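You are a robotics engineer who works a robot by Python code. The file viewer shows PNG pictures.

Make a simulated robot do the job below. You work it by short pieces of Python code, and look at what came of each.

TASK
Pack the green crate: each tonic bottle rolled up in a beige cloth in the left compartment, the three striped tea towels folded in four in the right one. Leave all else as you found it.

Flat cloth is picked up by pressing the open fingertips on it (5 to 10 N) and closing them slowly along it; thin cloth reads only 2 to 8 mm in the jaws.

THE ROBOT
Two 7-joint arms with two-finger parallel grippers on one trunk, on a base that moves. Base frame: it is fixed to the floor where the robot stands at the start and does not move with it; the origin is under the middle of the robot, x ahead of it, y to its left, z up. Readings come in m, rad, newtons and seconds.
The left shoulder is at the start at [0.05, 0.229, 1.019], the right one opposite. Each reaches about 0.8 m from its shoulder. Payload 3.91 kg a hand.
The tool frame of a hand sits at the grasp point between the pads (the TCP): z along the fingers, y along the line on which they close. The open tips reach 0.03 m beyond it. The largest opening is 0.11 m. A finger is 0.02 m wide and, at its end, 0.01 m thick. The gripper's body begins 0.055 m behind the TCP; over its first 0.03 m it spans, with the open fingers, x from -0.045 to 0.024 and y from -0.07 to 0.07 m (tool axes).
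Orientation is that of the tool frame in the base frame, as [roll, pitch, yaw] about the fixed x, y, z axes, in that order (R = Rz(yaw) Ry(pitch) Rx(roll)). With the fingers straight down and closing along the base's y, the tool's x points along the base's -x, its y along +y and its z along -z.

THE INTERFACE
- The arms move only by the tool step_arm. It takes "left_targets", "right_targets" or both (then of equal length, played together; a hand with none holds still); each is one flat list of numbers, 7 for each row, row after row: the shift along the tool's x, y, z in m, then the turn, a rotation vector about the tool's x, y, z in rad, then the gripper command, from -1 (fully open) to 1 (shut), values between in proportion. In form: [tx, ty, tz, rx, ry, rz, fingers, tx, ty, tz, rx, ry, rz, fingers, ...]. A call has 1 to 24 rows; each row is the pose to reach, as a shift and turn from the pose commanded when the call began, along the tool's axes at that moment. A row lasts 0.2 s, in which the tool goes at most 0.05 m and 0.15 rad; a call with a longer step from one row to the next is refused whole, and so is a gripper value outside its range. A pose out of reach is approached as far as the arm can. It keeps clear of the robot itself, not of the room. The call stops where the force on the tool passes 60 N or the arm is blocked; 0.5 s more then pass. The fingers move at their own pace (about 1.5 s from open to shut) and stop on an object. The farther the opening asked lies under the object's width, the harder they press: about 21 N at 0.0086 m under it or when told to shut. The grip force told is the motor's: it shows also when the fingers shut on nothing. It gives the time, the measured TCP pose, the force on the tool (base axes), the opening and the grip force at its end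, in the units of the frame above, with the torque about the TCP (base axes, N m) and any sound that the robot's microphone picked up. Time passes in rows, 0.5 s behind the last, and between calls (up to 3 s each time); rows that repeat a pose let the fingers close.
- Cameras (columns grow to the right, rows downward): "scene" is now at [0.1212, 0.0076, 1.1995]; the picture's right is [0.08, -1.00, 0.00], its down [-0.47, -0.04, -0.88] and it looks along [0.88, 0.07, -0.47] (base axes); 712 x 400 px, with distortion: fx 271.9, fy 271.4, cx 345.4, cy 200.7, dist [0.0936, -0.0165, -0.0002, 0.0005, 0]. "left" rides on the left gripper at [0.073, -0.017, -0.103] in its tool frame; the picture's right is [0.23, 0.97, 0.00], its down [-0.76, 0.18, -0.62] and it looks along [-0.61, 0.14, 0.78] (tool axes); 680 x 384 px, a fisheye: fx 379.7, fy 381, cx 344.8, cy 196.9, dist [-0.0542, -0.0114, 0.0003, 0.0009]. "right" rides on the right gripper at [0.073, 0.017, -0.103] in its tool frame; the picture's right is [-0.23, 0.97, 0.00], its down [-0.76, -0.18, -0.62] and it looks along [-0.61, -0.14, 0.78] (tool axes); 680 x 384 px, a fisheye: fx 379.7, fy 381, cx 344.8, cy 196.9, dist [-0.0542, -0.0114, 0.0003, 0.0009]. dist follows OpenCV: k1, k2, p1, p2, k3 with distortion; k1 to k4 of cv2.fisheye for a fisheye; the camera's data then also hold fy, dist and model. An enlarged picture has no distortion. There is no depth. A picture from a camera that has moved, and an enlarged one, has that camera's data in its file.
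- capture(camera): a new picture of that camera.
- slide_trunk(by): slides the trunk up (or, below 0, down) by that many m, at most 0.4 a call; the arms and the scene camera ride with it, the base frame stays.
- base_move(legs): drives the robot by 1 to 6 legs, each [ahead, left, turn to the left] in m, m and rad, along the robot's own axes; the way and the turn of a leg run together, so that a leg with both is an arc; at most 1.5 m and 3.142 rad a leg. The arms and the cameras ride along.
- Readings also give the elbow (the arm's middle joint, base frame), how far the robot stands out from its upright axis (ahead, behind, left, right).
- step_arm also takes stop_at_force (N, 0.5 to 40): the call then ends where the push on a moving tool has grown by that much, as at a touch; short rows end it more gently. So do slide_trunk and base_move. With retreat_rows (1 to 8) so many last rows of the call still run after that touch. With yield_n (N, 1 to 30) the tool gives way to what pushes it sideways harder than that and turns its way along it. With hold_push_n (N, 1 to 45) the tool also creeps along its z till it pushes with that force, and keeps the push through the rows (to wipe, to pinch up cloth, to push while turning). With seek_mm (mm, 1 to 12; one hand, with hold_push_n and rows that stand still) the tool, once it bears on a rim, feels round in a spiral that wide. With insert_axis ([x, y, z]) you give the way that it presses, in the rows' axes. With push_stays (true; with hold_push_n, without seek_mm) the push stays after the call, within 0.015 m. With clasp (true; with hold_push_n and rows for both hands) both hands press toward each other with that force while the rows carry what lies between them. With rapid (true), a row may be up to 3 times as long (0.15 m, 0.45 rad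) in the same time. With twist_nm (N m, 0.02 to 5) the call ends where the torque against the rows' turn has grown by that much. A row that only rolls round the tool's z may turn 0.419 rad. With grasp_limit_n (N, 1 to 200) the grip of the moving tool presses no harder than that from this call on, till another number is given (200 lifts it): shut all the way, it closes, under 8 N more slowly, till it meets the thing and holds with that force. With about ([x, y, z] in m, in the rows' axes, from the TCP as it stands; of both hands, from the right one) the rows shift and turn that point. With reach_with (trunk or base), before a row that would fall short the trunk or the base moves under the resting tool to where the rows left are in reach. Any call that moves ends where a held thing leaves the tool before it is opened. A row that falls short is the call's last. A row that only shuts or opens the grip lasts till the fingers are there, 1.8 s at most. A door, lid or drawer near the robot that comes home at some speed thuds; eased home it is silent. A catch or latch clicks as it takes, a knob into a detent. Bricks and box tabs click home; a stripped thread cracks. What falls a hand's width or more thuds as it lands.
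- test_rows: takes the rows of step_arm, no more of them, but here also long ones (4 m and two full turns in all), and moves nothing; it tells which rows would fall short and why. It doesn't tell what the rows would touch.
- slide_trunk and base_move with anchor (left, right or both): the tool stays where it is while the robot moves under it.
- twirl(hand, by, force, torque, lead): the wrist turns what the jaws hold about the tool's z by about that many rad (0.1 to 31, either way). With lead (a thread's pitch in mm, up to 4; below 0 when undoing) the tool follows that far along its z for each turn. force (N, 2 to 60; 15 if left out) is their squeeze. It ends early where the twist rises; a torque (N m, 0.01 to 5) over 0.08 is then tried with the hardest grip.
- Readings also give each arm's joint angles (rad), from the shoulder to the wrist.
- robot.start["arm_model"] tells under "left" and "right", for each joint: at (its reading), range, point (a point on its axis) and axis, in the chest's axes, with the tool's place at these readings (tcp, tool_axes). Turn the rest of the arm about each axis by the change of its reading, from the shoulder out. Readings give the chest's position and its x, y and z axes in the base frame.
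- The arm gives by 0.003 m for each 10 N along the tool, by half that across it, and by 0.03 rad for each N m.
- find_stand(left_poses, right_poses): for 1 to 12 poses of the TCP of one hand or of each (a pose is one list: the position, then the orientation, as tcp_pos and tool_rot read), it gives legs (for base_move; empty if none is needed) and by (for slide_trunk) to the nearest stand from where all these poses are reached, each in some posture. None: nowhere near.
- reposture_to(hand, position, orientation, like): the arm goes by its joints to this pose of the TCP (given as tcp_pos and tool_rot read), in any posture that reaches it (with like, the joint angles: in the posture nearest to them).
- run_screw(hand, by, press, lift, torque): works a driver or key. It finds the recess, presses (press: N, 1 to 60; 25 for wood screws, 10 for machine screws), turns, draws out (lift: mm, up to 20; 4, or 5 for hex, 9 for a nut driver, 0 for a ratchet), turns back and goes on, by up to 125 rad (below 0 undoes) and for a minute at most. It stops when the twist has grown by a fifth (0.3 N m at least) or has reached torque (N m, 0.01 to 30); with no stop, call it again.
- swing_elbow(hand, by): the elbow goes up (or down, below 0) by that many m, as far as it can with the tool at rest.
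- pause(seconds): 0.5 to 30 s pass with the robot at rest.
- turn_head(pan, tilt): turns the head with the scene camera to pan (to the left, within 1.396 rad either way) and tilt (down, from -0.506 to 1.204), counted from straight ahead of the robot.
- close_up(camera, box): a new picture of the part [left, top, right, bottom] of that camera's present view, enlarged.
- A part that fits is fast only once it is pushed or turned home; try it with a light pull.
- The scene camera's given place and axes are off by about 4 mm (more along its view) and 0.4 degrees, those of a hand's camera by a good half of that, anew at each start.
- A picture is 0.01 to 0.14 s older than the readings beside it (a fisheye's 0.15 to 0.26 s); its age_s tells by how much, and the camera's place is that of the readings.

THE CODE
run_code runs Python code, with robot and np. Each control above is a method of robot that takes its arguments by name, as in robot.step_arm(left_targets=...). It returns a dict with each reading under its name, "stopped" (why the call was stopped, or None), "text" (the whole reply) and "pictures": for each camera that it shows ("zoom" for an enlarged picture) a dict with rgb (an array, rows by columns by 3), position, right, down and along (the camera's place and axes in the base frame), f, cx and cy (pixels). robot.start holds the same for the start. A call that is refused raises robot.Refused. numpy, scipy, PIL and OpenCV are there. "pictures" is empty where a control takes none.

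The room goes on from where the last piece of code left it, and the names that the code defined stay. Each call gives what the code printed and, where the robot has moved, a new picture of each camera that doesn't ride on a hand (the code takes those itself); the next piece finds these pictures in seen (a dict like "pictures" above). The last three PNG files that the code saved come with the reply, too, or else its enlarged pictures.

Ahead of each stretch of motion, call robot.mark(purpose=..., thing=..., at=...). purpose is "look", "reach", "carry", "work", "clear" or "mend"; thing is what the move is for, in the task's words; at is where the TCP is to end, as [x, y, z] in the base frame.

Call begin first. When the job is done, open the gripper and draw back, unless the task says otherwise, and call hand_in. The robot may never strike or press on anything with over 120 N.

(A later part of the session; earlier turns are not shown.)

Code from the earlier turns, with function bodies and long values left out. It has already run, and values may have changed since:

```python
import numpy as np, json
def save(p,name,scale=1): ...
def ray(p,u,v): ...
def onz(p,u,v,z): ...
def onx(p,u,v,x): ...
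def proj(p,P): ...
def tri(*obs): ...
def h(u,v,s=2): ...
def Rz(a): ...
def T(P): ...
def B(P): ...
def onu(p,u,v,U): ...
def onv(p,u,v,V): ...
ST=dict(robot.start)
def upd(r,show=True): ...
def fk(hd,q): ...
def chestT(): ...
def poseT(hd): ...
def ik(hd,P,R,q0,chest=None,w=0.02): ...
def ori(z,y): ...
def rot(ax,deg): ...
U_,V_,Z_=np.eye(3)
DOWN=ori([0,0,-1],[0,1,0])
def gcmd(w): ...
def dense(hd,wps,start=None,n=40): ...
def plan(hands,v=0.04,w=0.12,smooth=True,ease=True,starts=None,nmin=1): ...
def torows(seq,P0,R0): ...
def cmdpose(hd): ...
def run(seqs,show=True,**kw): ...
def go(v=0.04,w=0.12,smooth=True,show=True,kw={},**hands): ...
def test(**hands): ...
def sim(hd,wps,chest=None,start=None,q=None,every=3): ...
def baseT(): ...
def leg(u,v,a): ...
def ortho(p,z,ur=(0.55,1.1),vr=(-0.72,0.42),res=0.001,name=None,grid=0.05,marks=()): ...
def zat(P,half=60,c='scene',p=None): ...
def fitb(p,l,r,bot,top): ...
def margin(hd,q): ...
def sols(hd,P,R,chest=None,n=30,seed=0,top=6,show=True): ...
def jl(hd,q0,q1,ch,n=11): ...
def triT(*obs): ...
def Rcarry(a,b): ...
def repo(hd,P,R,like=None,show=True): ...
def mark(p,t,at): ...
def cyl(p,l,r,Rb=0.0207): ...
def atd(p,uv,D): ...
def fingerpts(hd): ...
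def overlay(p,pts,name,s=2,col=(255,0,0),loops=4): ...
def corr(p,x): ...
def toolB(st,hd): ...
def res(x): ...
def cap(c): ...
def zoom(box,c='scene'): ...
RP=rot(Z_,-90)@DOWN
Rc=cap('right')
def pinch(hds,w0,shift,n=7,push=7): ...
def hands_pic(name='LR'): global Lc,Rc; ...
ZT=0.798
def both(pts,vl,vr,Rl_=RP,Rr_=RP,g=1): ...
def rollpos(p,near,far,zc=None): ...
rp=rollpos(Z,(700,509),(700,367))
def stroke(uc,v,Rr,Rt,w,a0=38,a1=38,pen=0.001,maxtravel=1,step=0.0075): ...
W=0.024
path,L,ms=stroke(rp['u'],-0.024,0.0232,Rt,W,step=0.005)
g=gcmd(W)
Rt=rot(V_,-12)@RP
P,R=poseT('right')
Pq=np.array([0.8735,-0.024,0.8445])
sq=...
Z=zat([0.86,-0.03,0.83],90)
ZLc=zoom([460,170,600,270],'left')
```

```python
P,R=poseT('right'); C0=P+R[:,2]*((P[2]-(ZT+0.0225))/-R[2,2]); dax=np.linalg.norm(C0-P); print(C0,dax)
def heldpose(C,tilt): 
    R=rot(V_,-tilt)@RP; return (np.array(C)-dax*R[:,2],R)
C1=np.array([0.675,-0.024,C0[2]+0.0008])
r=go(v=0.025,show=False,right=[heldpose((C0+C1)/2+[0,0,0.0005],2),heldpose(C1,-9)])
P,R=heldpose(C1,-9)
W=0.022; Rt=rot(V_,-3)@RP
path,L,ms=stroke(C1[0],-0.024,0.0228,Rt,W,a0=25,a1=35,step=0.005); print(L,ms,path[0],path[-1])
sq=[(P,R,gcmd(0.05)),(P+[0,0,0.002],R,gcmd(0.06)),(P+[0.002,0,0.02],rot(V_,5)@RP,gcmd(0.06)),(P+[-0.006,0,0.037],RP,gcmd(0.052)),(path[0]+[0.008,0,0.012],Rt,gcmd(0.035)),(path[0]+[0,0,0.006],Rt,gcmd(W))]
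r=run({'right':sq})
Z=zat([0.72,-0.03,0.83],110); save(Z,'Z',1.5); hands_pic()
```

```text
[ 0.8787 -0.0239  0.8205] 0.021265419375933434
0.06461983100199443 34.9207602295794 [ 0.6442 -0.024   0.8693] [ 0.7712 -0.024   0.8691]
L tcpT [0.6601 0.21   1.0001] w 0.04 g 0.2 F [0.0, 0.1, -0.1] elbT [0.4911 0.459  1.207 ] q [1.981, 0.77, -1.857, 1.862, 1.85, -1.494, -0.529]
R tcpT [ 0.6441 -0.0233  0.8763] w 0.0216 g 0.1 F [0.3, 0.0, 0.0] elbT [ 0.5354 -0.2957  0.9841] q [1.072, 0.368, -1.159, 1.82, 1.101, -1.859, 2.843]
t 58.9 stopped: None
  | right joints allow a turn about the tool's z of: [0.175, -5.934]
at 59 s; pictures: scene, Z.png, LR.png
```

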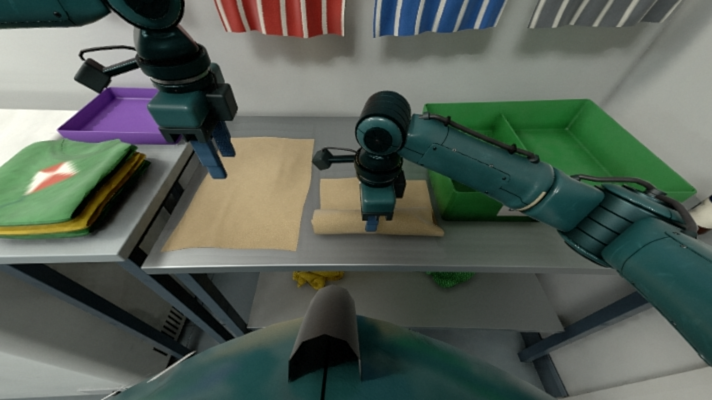

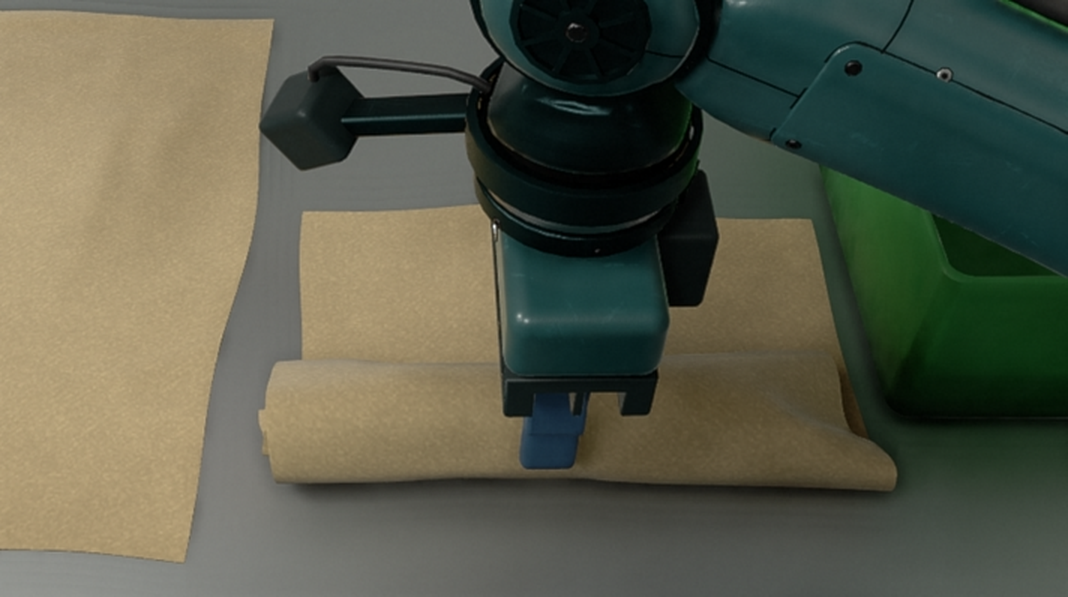

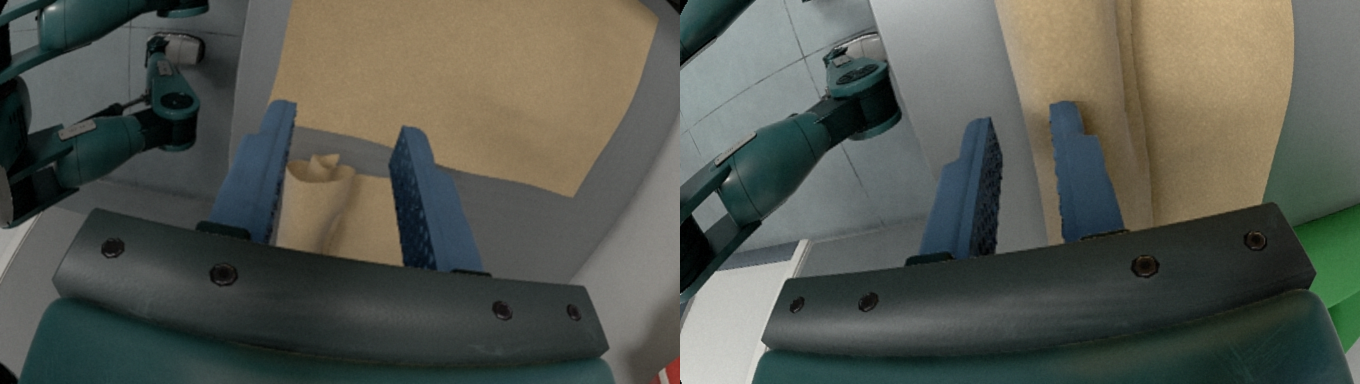

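```python
def h15(u,v): return (u*2/1.5,v*2/1.5)
print(rollpos(Z,h15(480,479),h15(480,364)), 'tail',T(onz(Z,*h(470,205,1.5),ZT)),T(onz(Z,*h(303,212,1.5),ZT)))
print([T(onz(Rc,*uv,ZT+z)) for uv,z in [((330,70),0.02),((435,60),0.025),((456,70),0.005),((614,60),0)]])
ZLc=zoom([270,130,390,230],'left'); save(ZLc,'ZLc',1.2); save(Rc,'Rc',2)
```

```text
{'u': np.float64(0.6609495266064513), 'R': np.float64(0.02370243872002252)} tail [ 0.8137 -0.0027  0.798 ] [0.8093 0.0811 0.798 ]
[array([ 0.6435, -0.0075,  0.818 ]), array([ 0.69  , -0.0109,  0.823 ]), array([ 0.7051, -0.0253,  0.803 ]), array([ 0.8211, -0.0317,  0.798 ])]
at 59 s; pictures: ZLc.png, Rc.png
```

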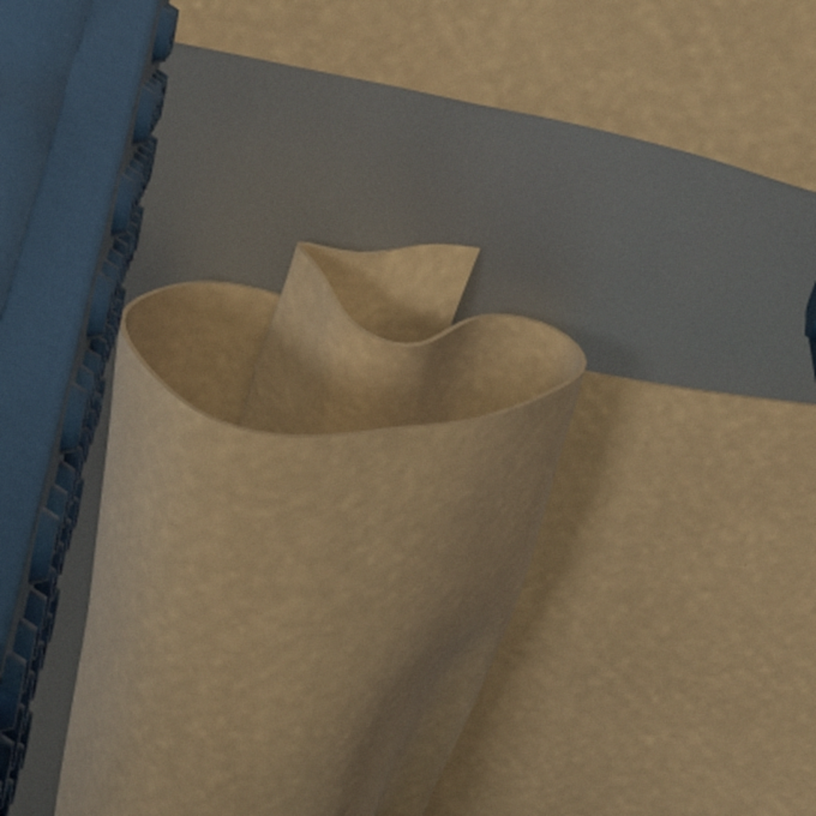

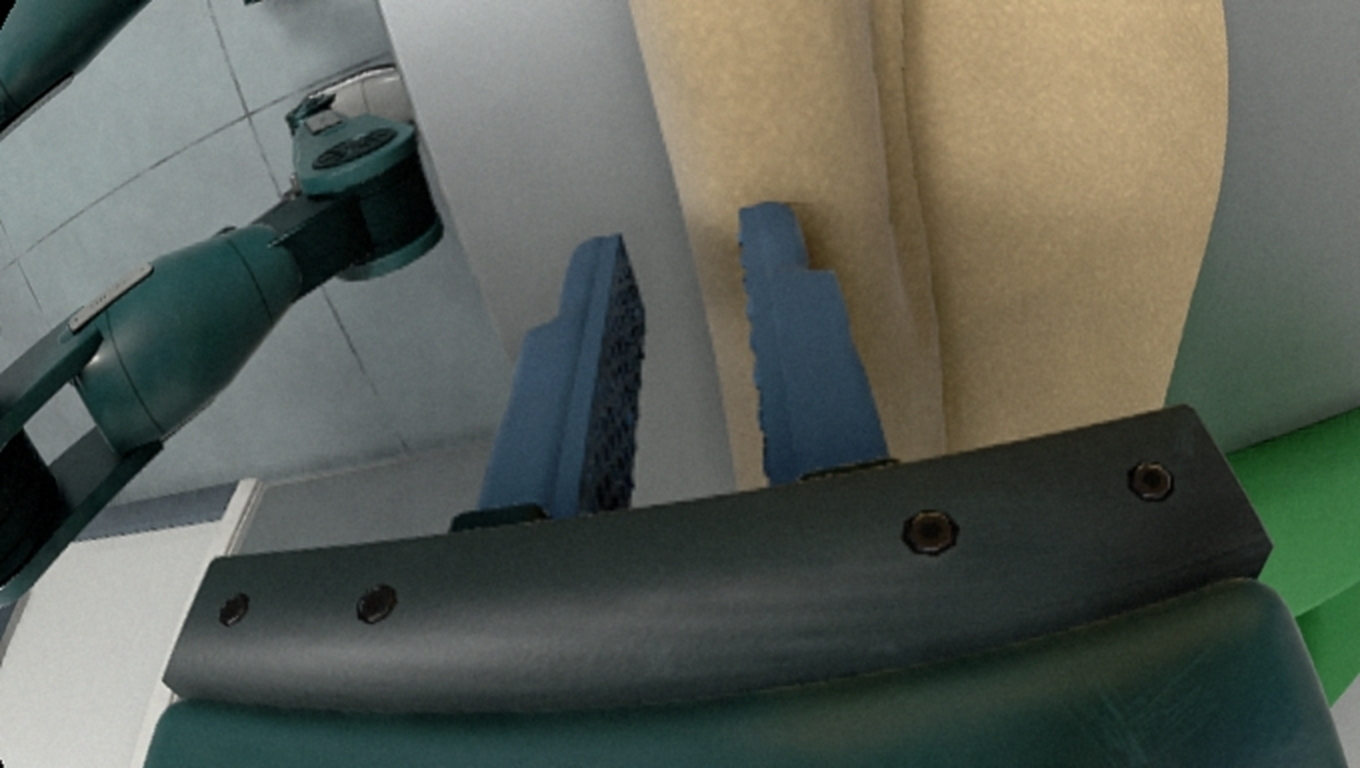

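```python
def dostroke(uc,Rr,tilt,a0,a1=35,W=0.022,v=-0.024,maxtravel=1,push=5,lift=True,hd='right',Rb=None):
    Rt=rot(V_,-tilt)@(RP if Rb is None else Rb); path,L,ms=stroke(uc,v,Rr,Rt,W,a0=a0,a1=a1,step=0.005,maxtravel=maxtravel,pen=0.0005); g=gcmd(W)
    P,R=poseT(hd); print('travel',L,path[0],path[-1])
    if lift:
        go(v=0.03,show=False,**{hd:[(P+[-0.003,0,0.012],R,g),(path[0]+[0.012,0,0.012],Rt,g),(path[0]+[0,0,0.003],Rt,g)]})
    return run({hd:[(p,Rt,g) for p in [path[0]]+path]},hold_push_n=push)
mark('work','first tonic bottle in its beige cloth',[0.76,-0.024,0.87])
r=dostroke(0.664,0.0228,3,a0=4,a1=38,lift=False)
Z=zat([0.76,-0.03,0.83],110); save(Z,'Z',2); hands_pic(); ZLc=zoom([310,140,450,240],'left'); save(ZLc,'ZLc',1)
```

```text
travel 0.05679330980555622 [ 0.6419 -0.024   0.872 ] [ 0.7533 -0.024   0.869 ]
L tcpT [0.6599 0.21   1.0002] w 0.04 g 0.0 F [0.1, 0.1, -0.2] elbT [0.4911 0.459  1.207 ] q [1.981, 0.77, -1.857, 1.862, 1.85, -1.494, -0.529]
R tcpT [ 0.7532 -0.0238  0.8712] w 0.0213 g 0.1 F [1.2, 0.0, 4.9] elbT [ 0.5581 -0.2533  1.0089] q [1.178, 0.229, -1.141, 1.314, 1.065, -1.747, 2.513]
t 62.2 stopped: None
  | right joints allow a turn about the tool's z of: [0.524, -5.585]
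at 62 s; pictures: scene, Z.png, LR.png, ZLc.png
```

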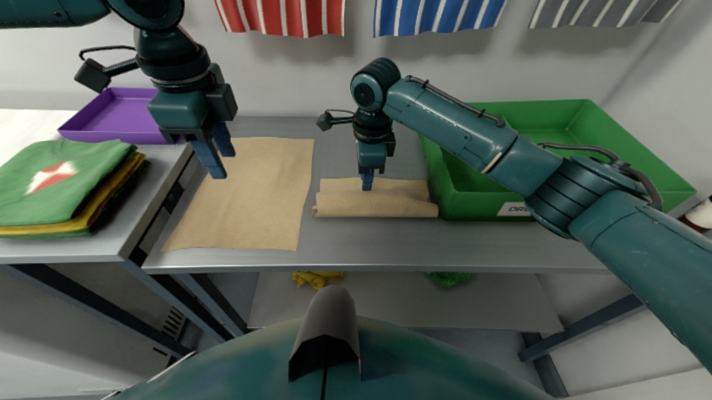

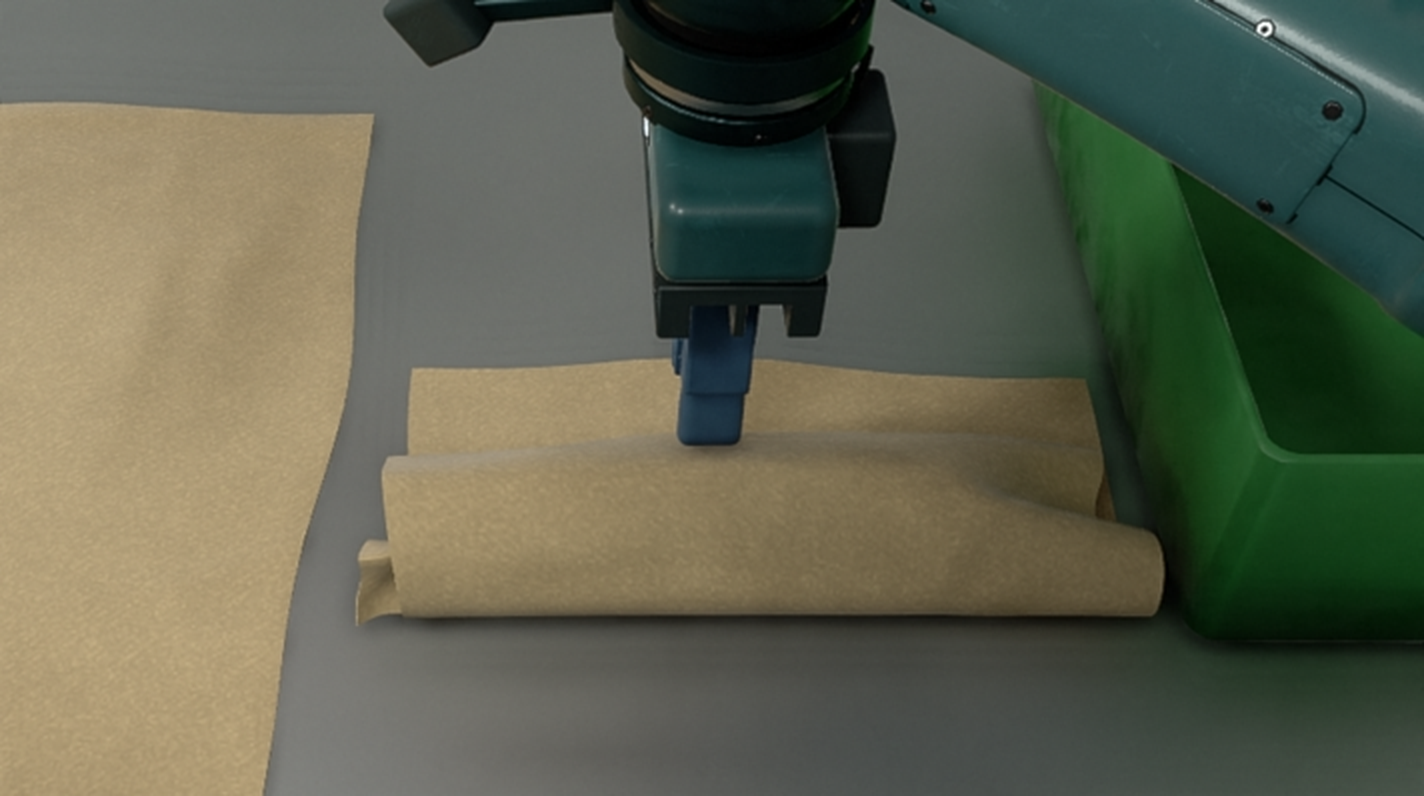

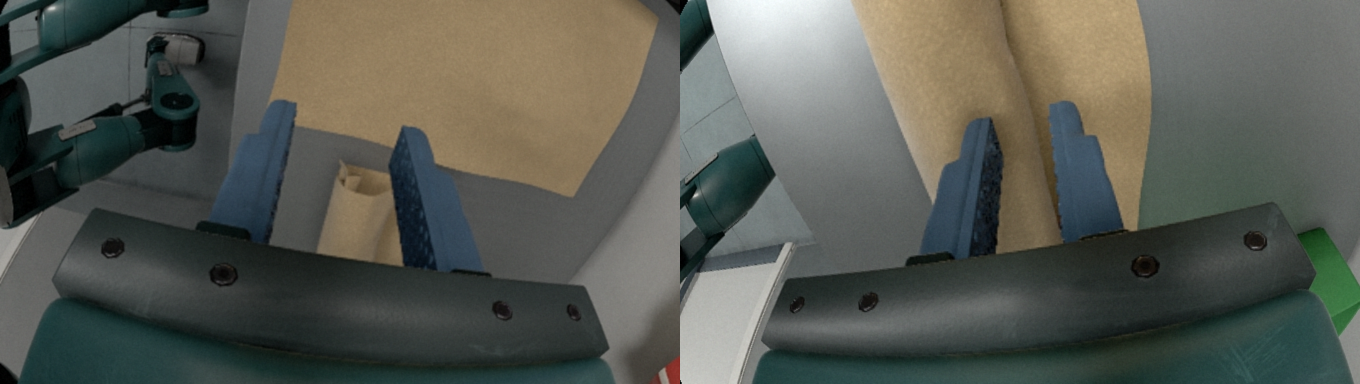

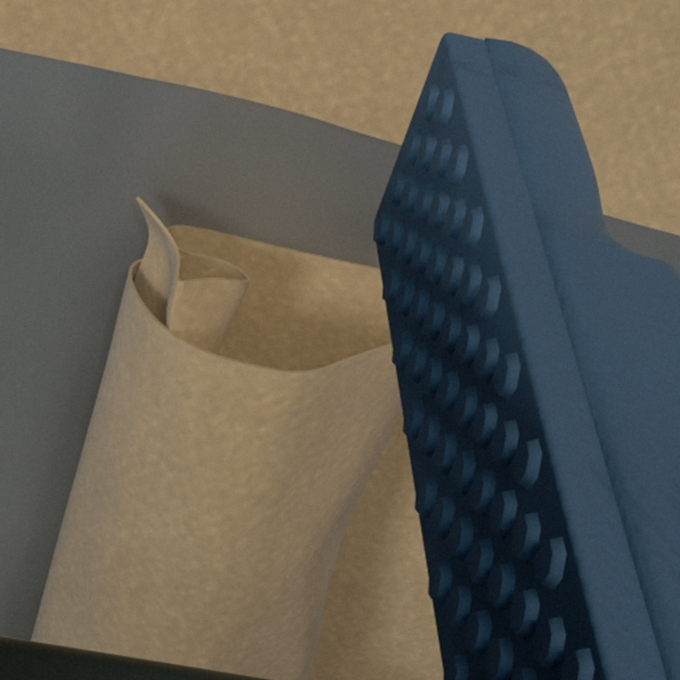

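```python
P,R=poseT('right'); W=0.028; Rt=rot(V_,-5)@RP
path,L,ms=stroke(0.722,-0.024,0.0235,Rt,W,a0=28,a1=42,step=0.005); print(L,ms)
r=go(v=0.03,right=[(P+[-0.002,0,0.013],R,gcmd(0.022)),(path[0]+[0.012,0,0.016],Rt,gcmd(W)),(path[0]+[0,0,0.008],Rt,gcmd(W))])
Z=zat([0.74,-0.03,0.83],110); save(Z,'Z',2); hands_pic()
```

```text
0.07712115033648399 41.99525030471736
L tcpT [0.6602 0.2101 1.0002] w 0.04 g 0.0 F [0.0, 0.1, -0.1] elbT [0.4911 0.4588 1.2079] q [1.981, 0.77, -1.857, 1.862, 1.85, -1.494, -0.529]
R tcpT [ 0.6856 -0.0242  0.8737] w 0.0277 g 0.1 F [-0.1, 0.2, 0.2] elbT [ 0.5399 -0.2859  0.9849] q [1.08, 0.335, -1.127, 1.681, 1.04, -1.819, 2.726]
t 63.5 stopped: None
  | right joints allow a turn about the tool's z of: [0.349, -5.76]
at 63 s; pictures: scene, Z.png, LR.png
```

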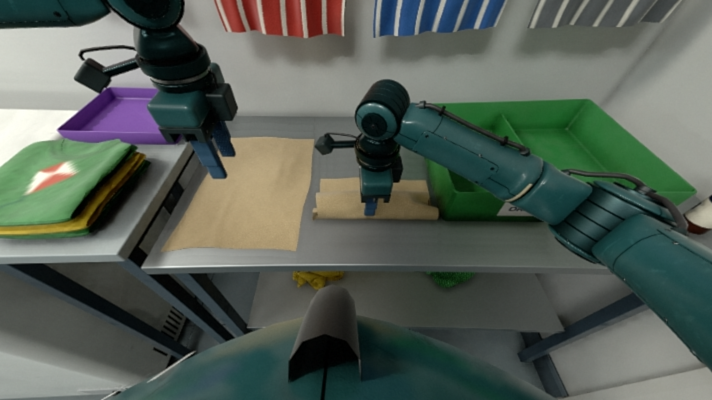

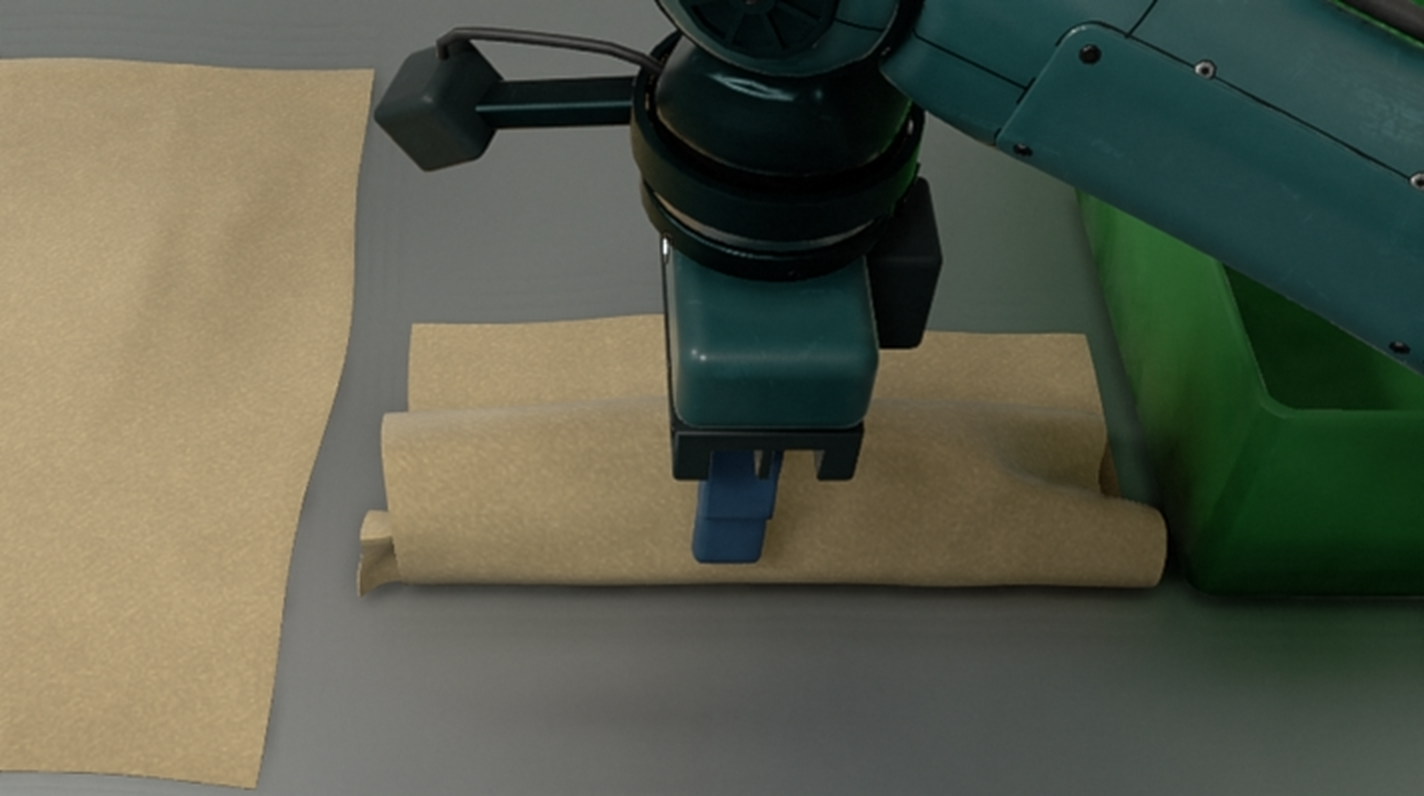

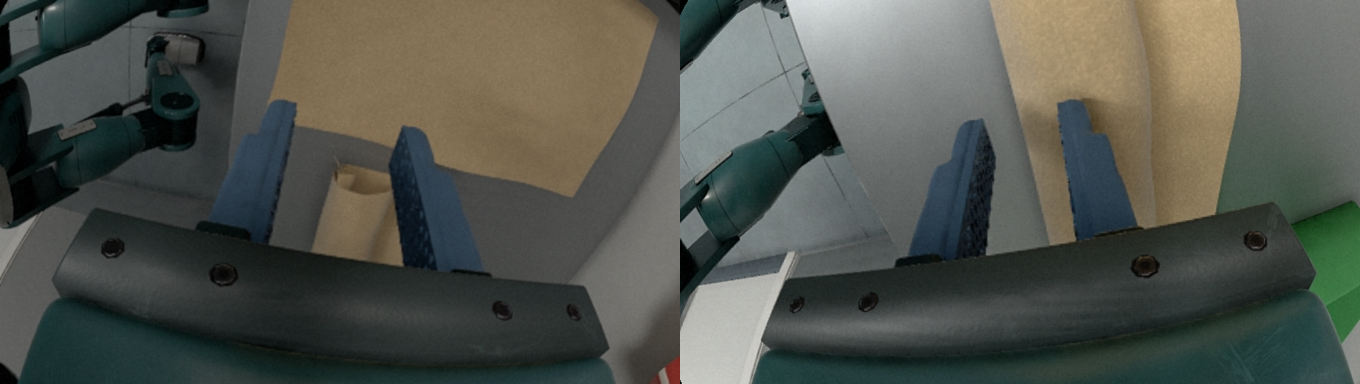

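```python
mark('work','first tonic bottle in its beige cloth',[0.835,-0.024,0.87])
r=dostroke(0.7175,0.0238,5,a0=24,a1=42,W=0.028,lift=False)
Z=zat([0.80,-0.03,0.83],110); save(Z,'Z',2); hands_pic(); ZLc=zoom([380,150,520,250],'left'); save(ZLc,'ZLc',1)
```

```text
travel 0.07579526062358558 [ 0.6827 -0.024   0.8709] [ 0.8302 -0.024   0.8702]
L tcpT [0.6602 0.2101 0.9999] w 0.04 g 0.0 F [-0.1, 0.1, 0.0] elbT [0.4911 0.4589 1.207 ] q [1.981, 0.77, -1.857, 1.862, 1.85, -1.494, -0.529]
R tcpT [ 0.8299 -0.0245  0.8702] w 0.0277 g 0.1 F [-0.1, 0.1, 0.1] elbT [ 0.5716 -0.2005  1.0351] q [1.271, 0.056, -1.11, 0.848, 0.99, -1.623, 2.26]
t 67.5 stopped: None
  | right joints allow a turn about the tool's z of: [0.873, -5.236]
at 68 s; pictures: scene, Z.png, LR.png, ZLc.png
```

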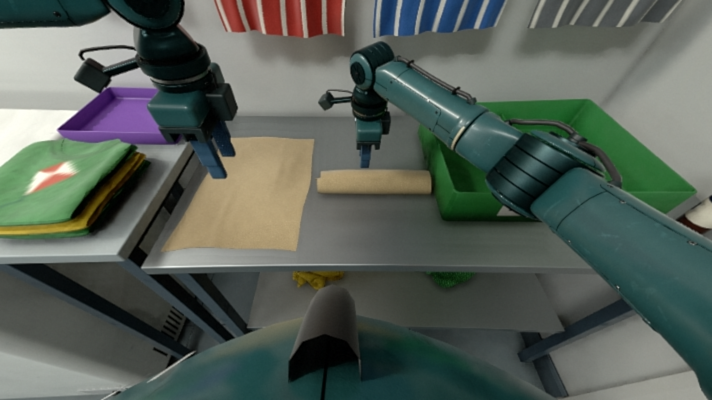

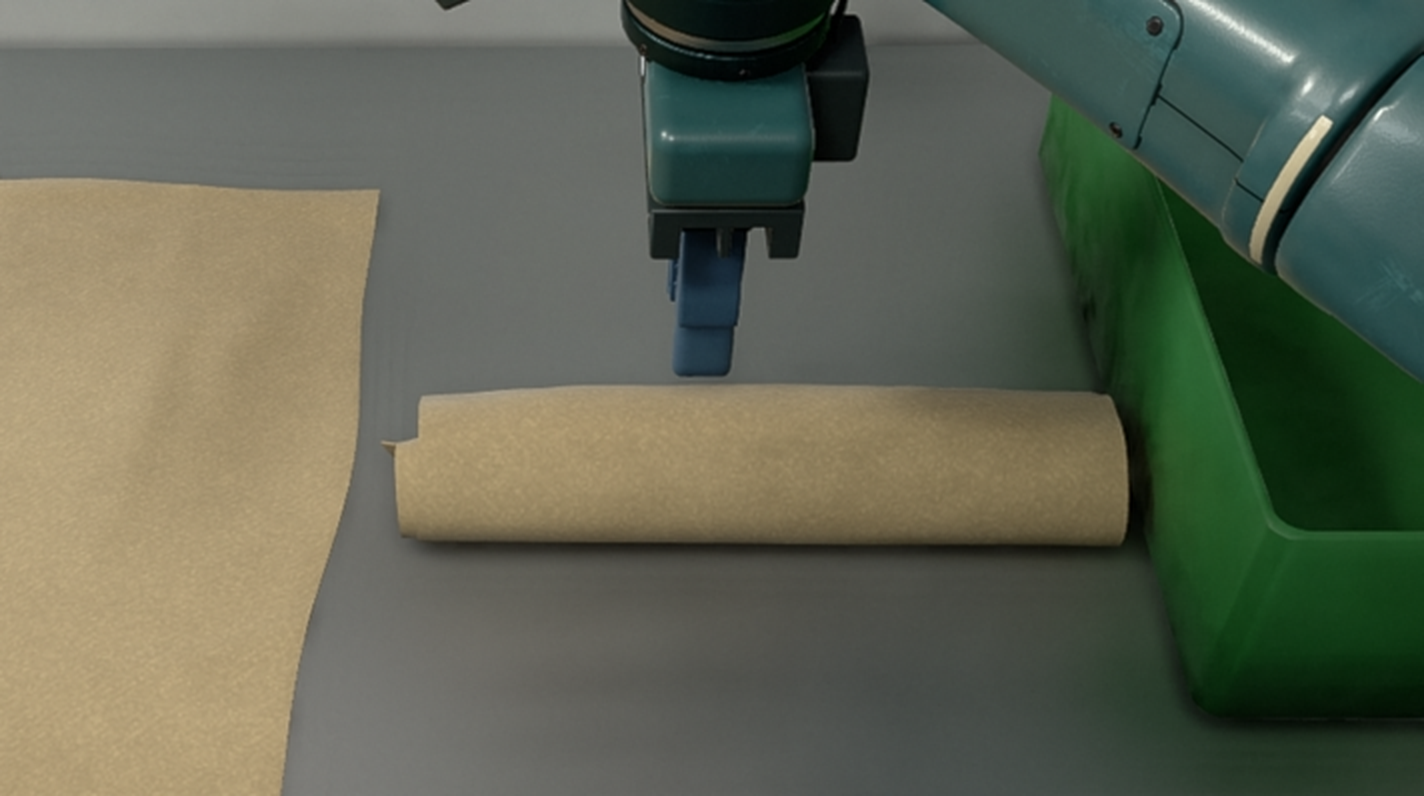

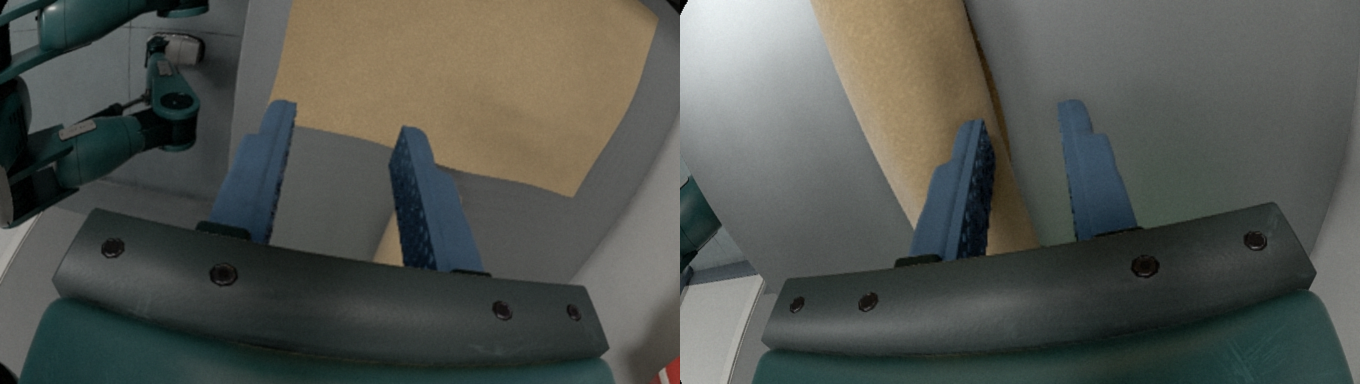

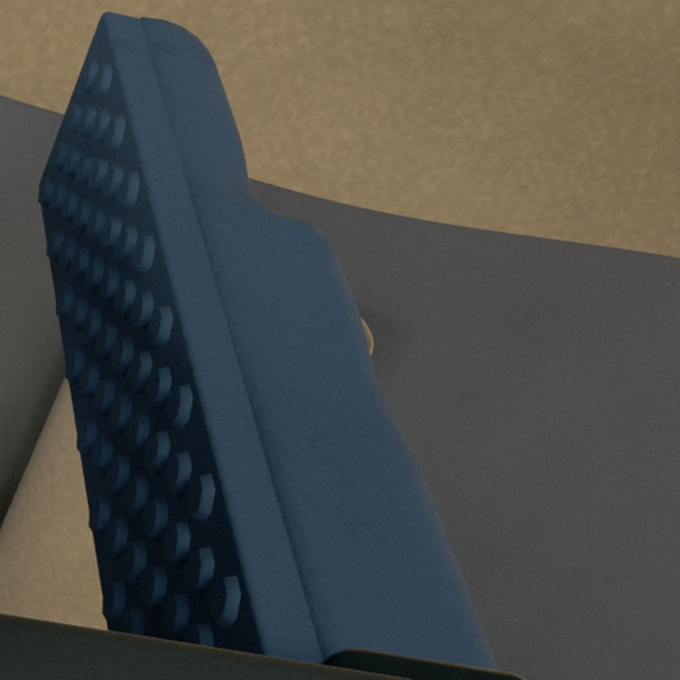

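```python
rp=rollpos(Z,(700,543),(700,384)); print(rp)
print([T(onz(Rc,*uv,ZT+z)) for uv,z in [((175,100),0.02),((305,80),0.028),((318,85),0.0)]])
mark('work','first tonic bottle in its beige cloth',[0.815,-0.024,0.866])
r=dostroke(rp['u']+0.001,0.0242,5,a0=22,a1=42,W=0.028,maxtravel=0.036,push=4)
Z=zat([0.80,-0.03,0.83],110); save(Z,'Z',2); hands_pic()
```

```text
{'u': np.float64(0.7712872463762501), 'R': np.float64(0.027845352502096823)}
[array([0.7599, 0.002 , 0.818 ]), array([ 0.8205, -0.0054,  0.826 ]), array([ 0.8231, -0.0193,  0.798 ])]
travel 0.036 [ 0.7381 -0.024   0.872 ] [ 0.8083 -0.024   0.8742]
L tcpT [0.6602 0.2101 1.    ] w 0.04 g 0.0 F [0.1, 0.1, -0.1] elbT [0.4922 0.4587 1.208 ] q [1.981, 0.77, -1.859, 1.864, 1.848, -1.492, -0.529]
R tcpT [ 0.8093 -0.0233  0.872 ] w 0.0277 g 0.2 F [0.1, 0.1, 0.0] elbT [ 0.5671 -0.2182  1.0229] q [1.227, 0.112, -1.091, 1.007, 0.986, -1.672, 2.323]
t 71.6 stopped: None
  | right joints allow a turn about the tool's z of: [0.698, -5.411]
at 72 s; pictures: scene, Z.png, LR.png
```

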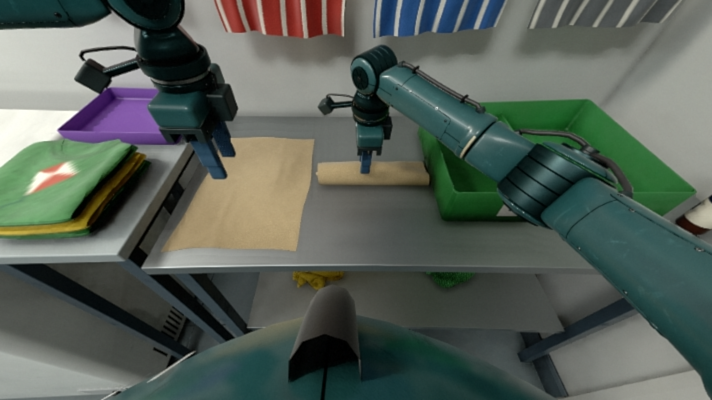

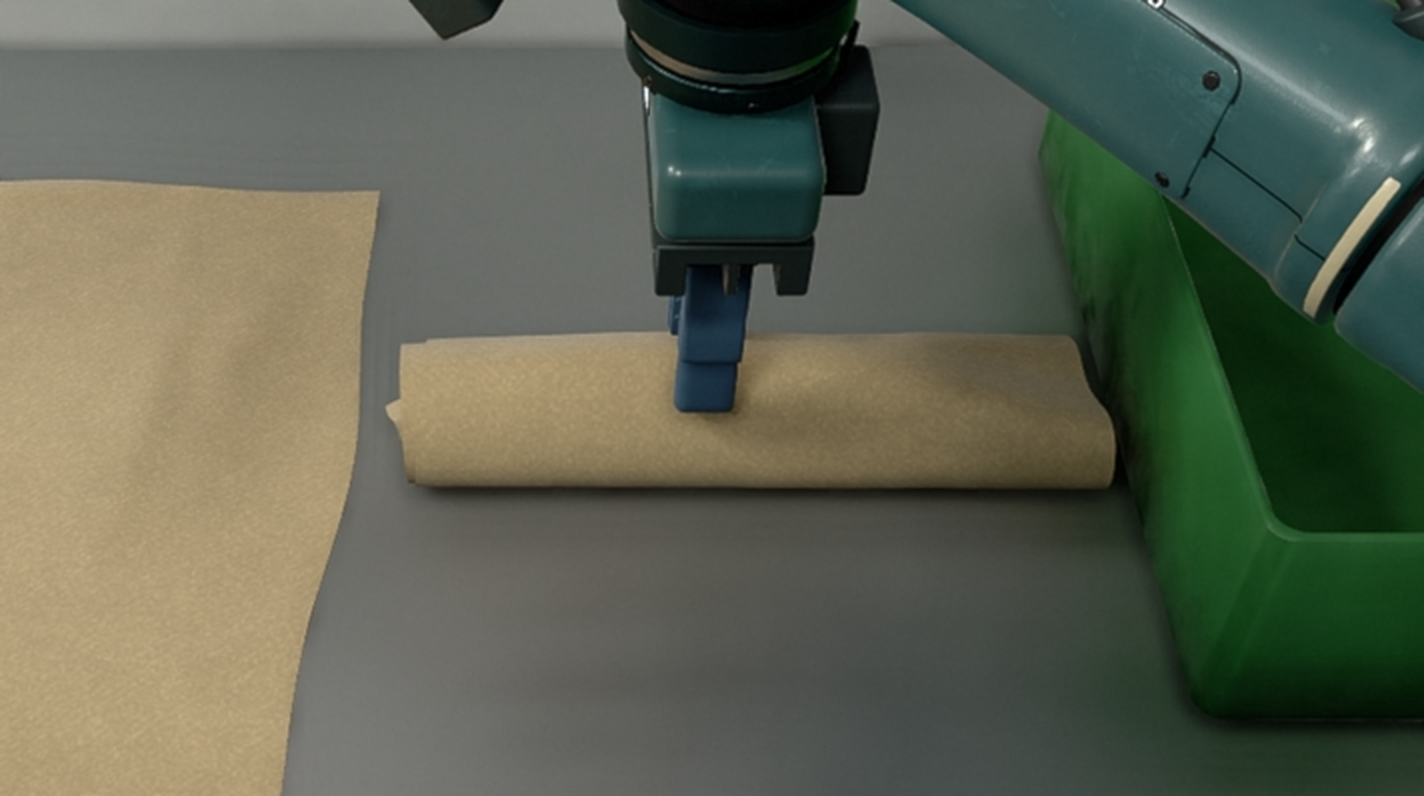

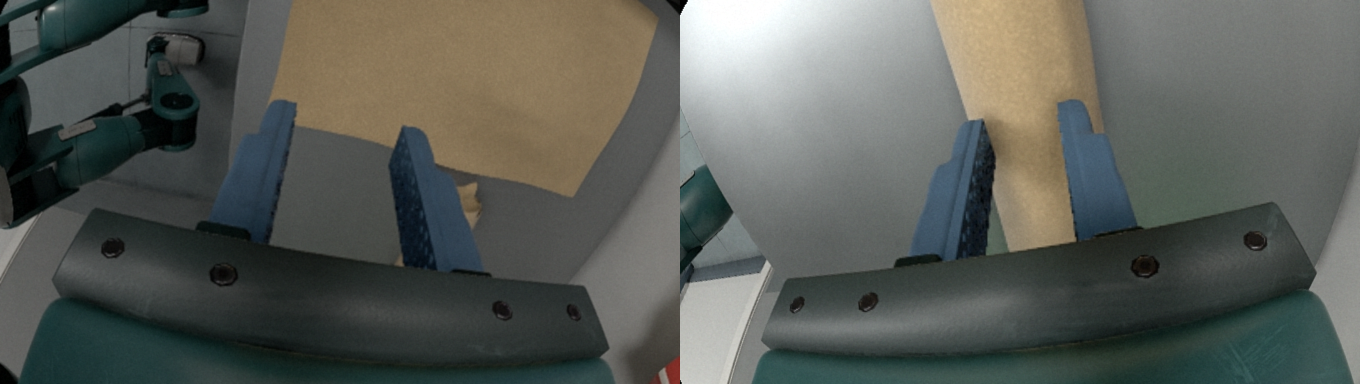

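```python
print([T(onz(Rc,*uv,ZT+z)) for uv,z in [((282,100),0.022),((415,80),0.026)]],rollpos(Z,(780,488),(780,334)))
print('ends',T(onz(Z,*h(400,420),ZT+0.025)),T(onz(Z,*h(1112,430),ZT+0.02)))
```

```text
[array([ 0.7866, -0.0134,  0.82  ]), array([ 0.8453, -0.0168,  0.824 ])] {'u': np.float64(0.7985786324177946), 'R': np.float64(0.02772189244763735)}
ends [0.7981 0.0856 0.823 ] [ 0.7959 -0.1738  0.818 ]
at 72 s; pictures: none, as the robot has not moved
```

```python
P,R=poseT('right'); Rt=rot(V_,-3)@RP
Pq=np.array([0.8135,-0.028,0.8375])
mark('reach','first rolled-up bottle',Pq)
sq=[(P+[0.001,0,0.004],R,gcmd(0.042)),(P+[0.003,-0.002,0.005],Rt,gcmd(0.06)),(Pq+[0,0,0.03],Rt,gcmd(0.076)),(Pq+[0,0,0.015],Rt,gcmd(0.08)),(Pq+[0,0,0.004],Rt,gcmd(0.08)),(Pq,Rt,gcmd(0.078)),(Pq,Rt,gcmd(0.06)),(Pq,Rt,gcmd(0.036))]
r=run({'right':sq})
if 0.04<ST['right_width']<0.055:
    Pc=np.array([0.821,-0.335,0.842]); Rc_=rot(Z_,90)@Rt
    mark('carry','first rolled-up bottle',Pc)
    wp=[(Pq+[-0.003,0.004,0.05],Rt),(Pq+[-0.01,-0.005,0.12],rot(Z_,8)@Rt),([0.80,-0.18,0.985],rot(Z_,50)@Rt),(Pc+[0,0.015,0.125],Rc_),(Pc+[0,0.018,0.07],Rc_)]
    t=test(right=wp+[(Pc,Rc_)])
    if 'every row' in t['text']: r=go(v=0.035,right=wp)
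Z=zat([0.83,-0.30,0.86],110); save(Z,'Z',2); hands_pic()
```

```text
L tcpT [0.6602 0.21   1.0001] w 0.04 g 0.0 F [0.0, 0.1, -0.1] elbT [0.4922 0.4587 1.208 ] q [1.981, 0.77, -1.859, 1.864, 1.848, -1.492, -0.529]
R tcpT [ 0.8133 -0.0283  0.8373] w 0.0449 g 19.6 F [0.4, -0.4, 0.1] elbT [ 0.5645 -0.2097  1.012 ] q [1.189, 0.086, -1.094, 0.908, 0.967, -1.616, 2.276]
t 74.3 stopped: None
  | right joints allow a turn about the tool's z of: [1.222, -5.236]
TEST: every row is in reach
L tcpT [0.6603 0.21   1.0001] w 0.04 g 0.0 F [-0.1, 0.2, -0.1] elbT [0.4913 0.459  1.207 ] q [1.983, 0.77, -1.857, 1.862, 1.85, -1.494, -0.529]
R tcpT [ 0.8212 -0.3166  0.9116] w 0.0449 g 19.5 F [0.0, -0.2, -2.2] elbT [ 0.5251 -0.3737  1.0679] q [1.34, 0.648, -1.122, 0.937, 1.286, -1.689, 0.23]
t 78.6 stopped: None
  | right joints allow a turn about the tool's z of: [2.793, -3.142]
at 79 s; pictures: scene, Z.png, LR.png
```

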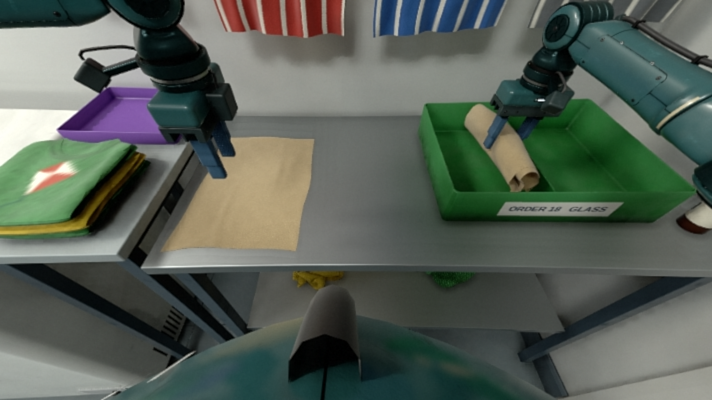

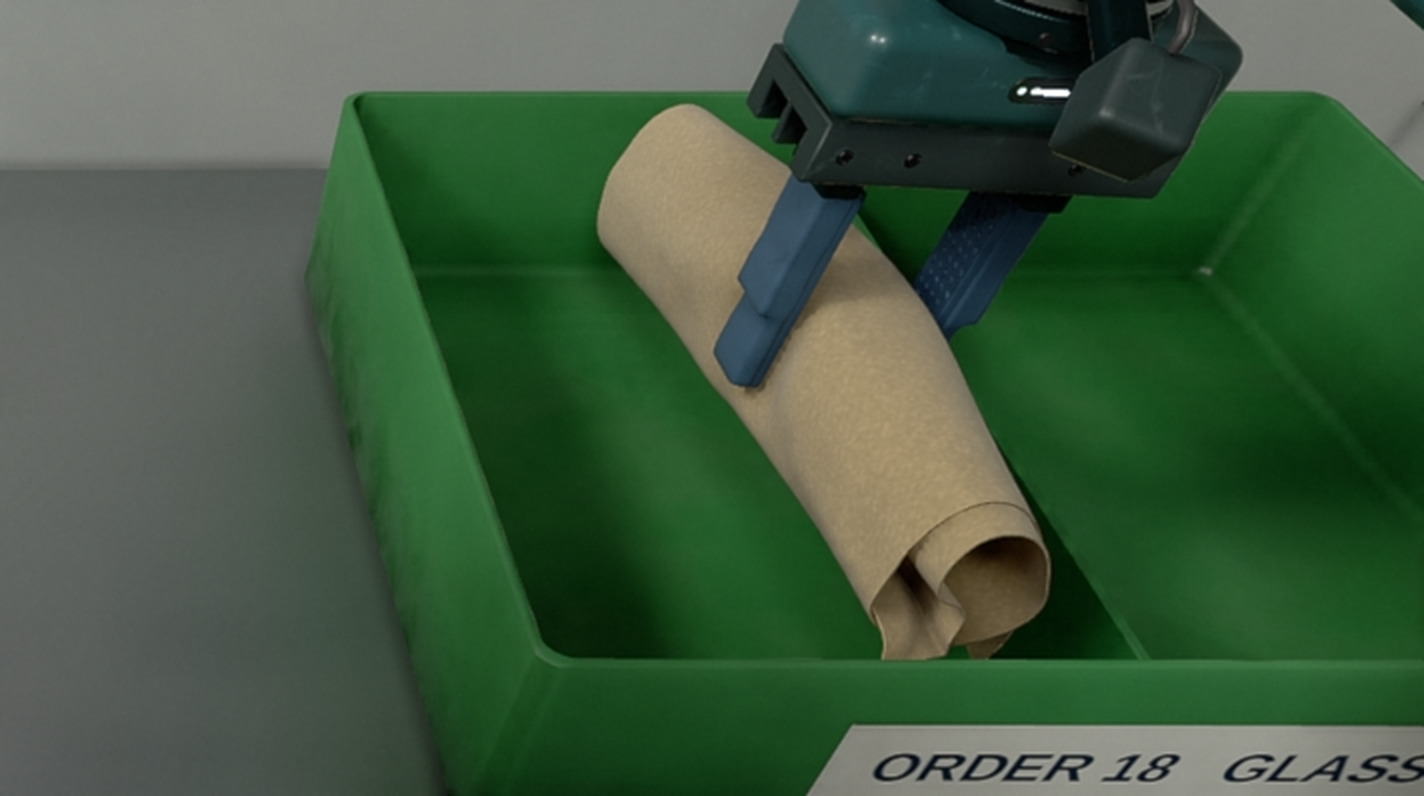

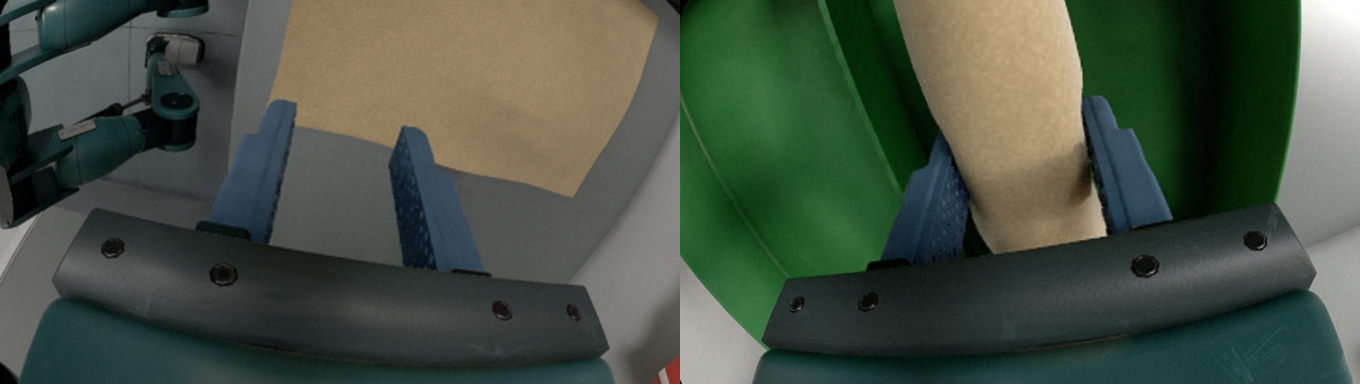

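```python
print('divider',[T(onz(Rc,*uv,0.852)) for uv in [(140,0),(220,195)]],'left rim',T(onz(Rc,620,60,0.886)))
Pc=np.array([0.829,-0.340,0.842])
r=go(v=0.015,show=False,right=[([0.828,-0.318,0.875],Rc_),([0.829,-0.335,0.853],Rc_)])
r=go(v=0.004,right=[(Pc+[0,-0.002,-0.008],Rc_)],kw=dict(stop_at_force=3))
P,R=poseT('right')
Z=zat([0.83,-0.30,0.84],110); save(Z,'Z',1.5)
```

```text
divider [array([ 0.7414, -0.3912,  0.852 ]), array([ 0.8567, -0.3928,  0.852 ])] left rim [ 0.8058 -0.1831  0.886 ]
L tcpT [0.6602 0.21   1.    ] w 0.04 g 0.0 F [0.0, 0.1, 0.0] elbT [0.4913 0.459  1.207 ] q [1.981, 0.77, -1.857, 1.862, 1.85, -1.494, -0.529]
R tcpT [ 0.8288 -0.3396  0.8421] w 0.0449 g 19.7 F [0.1, 0.0, -1.0] elbT [ 0.5278 -0.3603  1.043 ] q [1.253, 0.597, -1.119, 0.752, 1.253, -1.552, 0.094]
t 82.2 stopped: stopped in row 6 (right hand): the force on the tool changed by as much as was asked; the commanded pose now lies on the row's line, as far along as the tool got
  | right joints allow a turn about the tool's z of: [2.967, -2.967] / stopped in row 6 (right hand): the force on the tool changed by as much as was asked; the commanded pose now lies on the row's line, as far along as the tool got
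at 82 s; pictures: scene, Z.png
```

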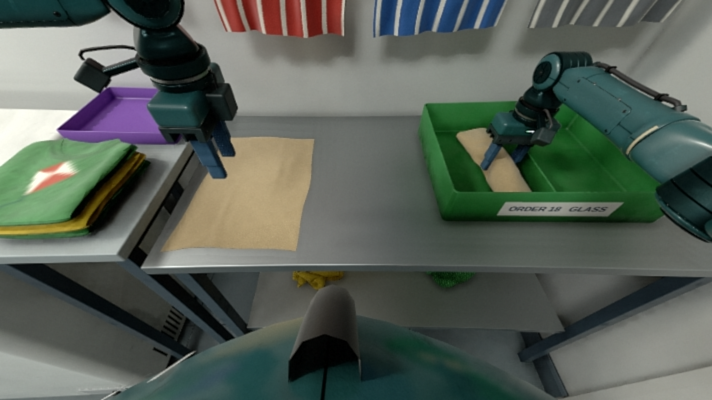

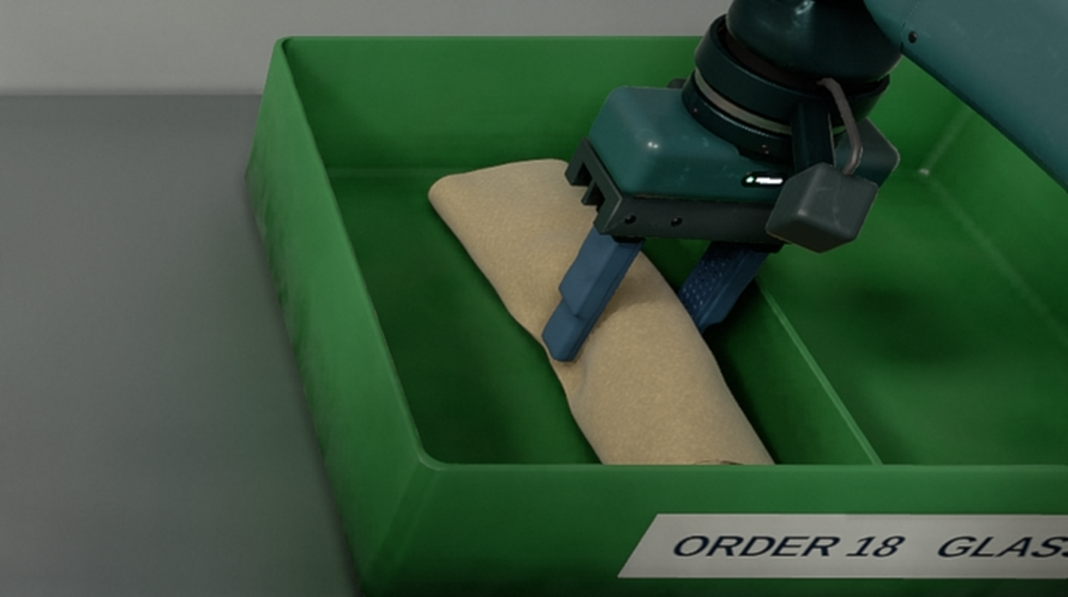

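```python
P,R=poseT('right')
mark('clear','first rolled-up bottle',P+[0,0,0.1])
YAW=-18; Rg=rot(Z_,YAW)@rot(V_,-50)@DOWN
A2=np.array([0.667,-0.637,0.862]); Pg=A2-0.017*Rg[:,2]; Ppre=Pg-0.06*Rg[:,2]+[0,0,0.004]
r=run({'right':[(P-[0,0,0.0005],Rc_,gcmd(0.05)),(P-[0,0,0.0005],Rc_,gcmd(0.06)),(P+[0,0,0.004],Rc_,gcmd(0.066)),(P+[0,0,0.025],Rc_,gcmd(0.068)),(P+[-0.005,0,0.06],Rc_,gcmd(0.068))]},show=False)
mark('reach','second tonic bottle',Pg)
wp=[([0.79,-0.37,0.965],rot(V_,-8)@DOWN),([0.66,-0.50,1.0],rot(Z_,-10)@rot(V_,-35)@DOWN),([0.60,-0.595,0.965],Rg,gcmd(0.064)),(Ppre,Rg,gcmd(0.062))]
t=test(right=wp+[(Pg,Rg)])
if 'every row' in t['text']: r=go(right=wp)
Z=zat([0.83,-0.30,0.84],110); save(Z,'Z',1.5); Rc=cap('right'); save(Rc,'Rc',2)
```

```text
TEST: every row is in reach
L tcpT [0.6602 0.2101 1.0002] w 0.04 g 0.1 F [0.1, 0.1, -0.1] elbT [0.4913 0.459  1.207 ] q [1.983, 0.77, -1.857, 1.862, 1.852, -1.496, -0.529]
R tcpT [ 0.6096 -0.6181  0.913 ] w 0.062 g 0.2 F [0.8, 0.2, 0.3] elbT [ 0.2074 -0.5012  1.1609] q [1.0, 1.888, -1.452, 1.71, 1.358, -0.271, 0.401]
t 87.3 stopped: None
  | right joints allow a turn about the tool's z of: [2.618, -6.283]
at 87 s; pictures: scene, Z.png, Rc.png
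```

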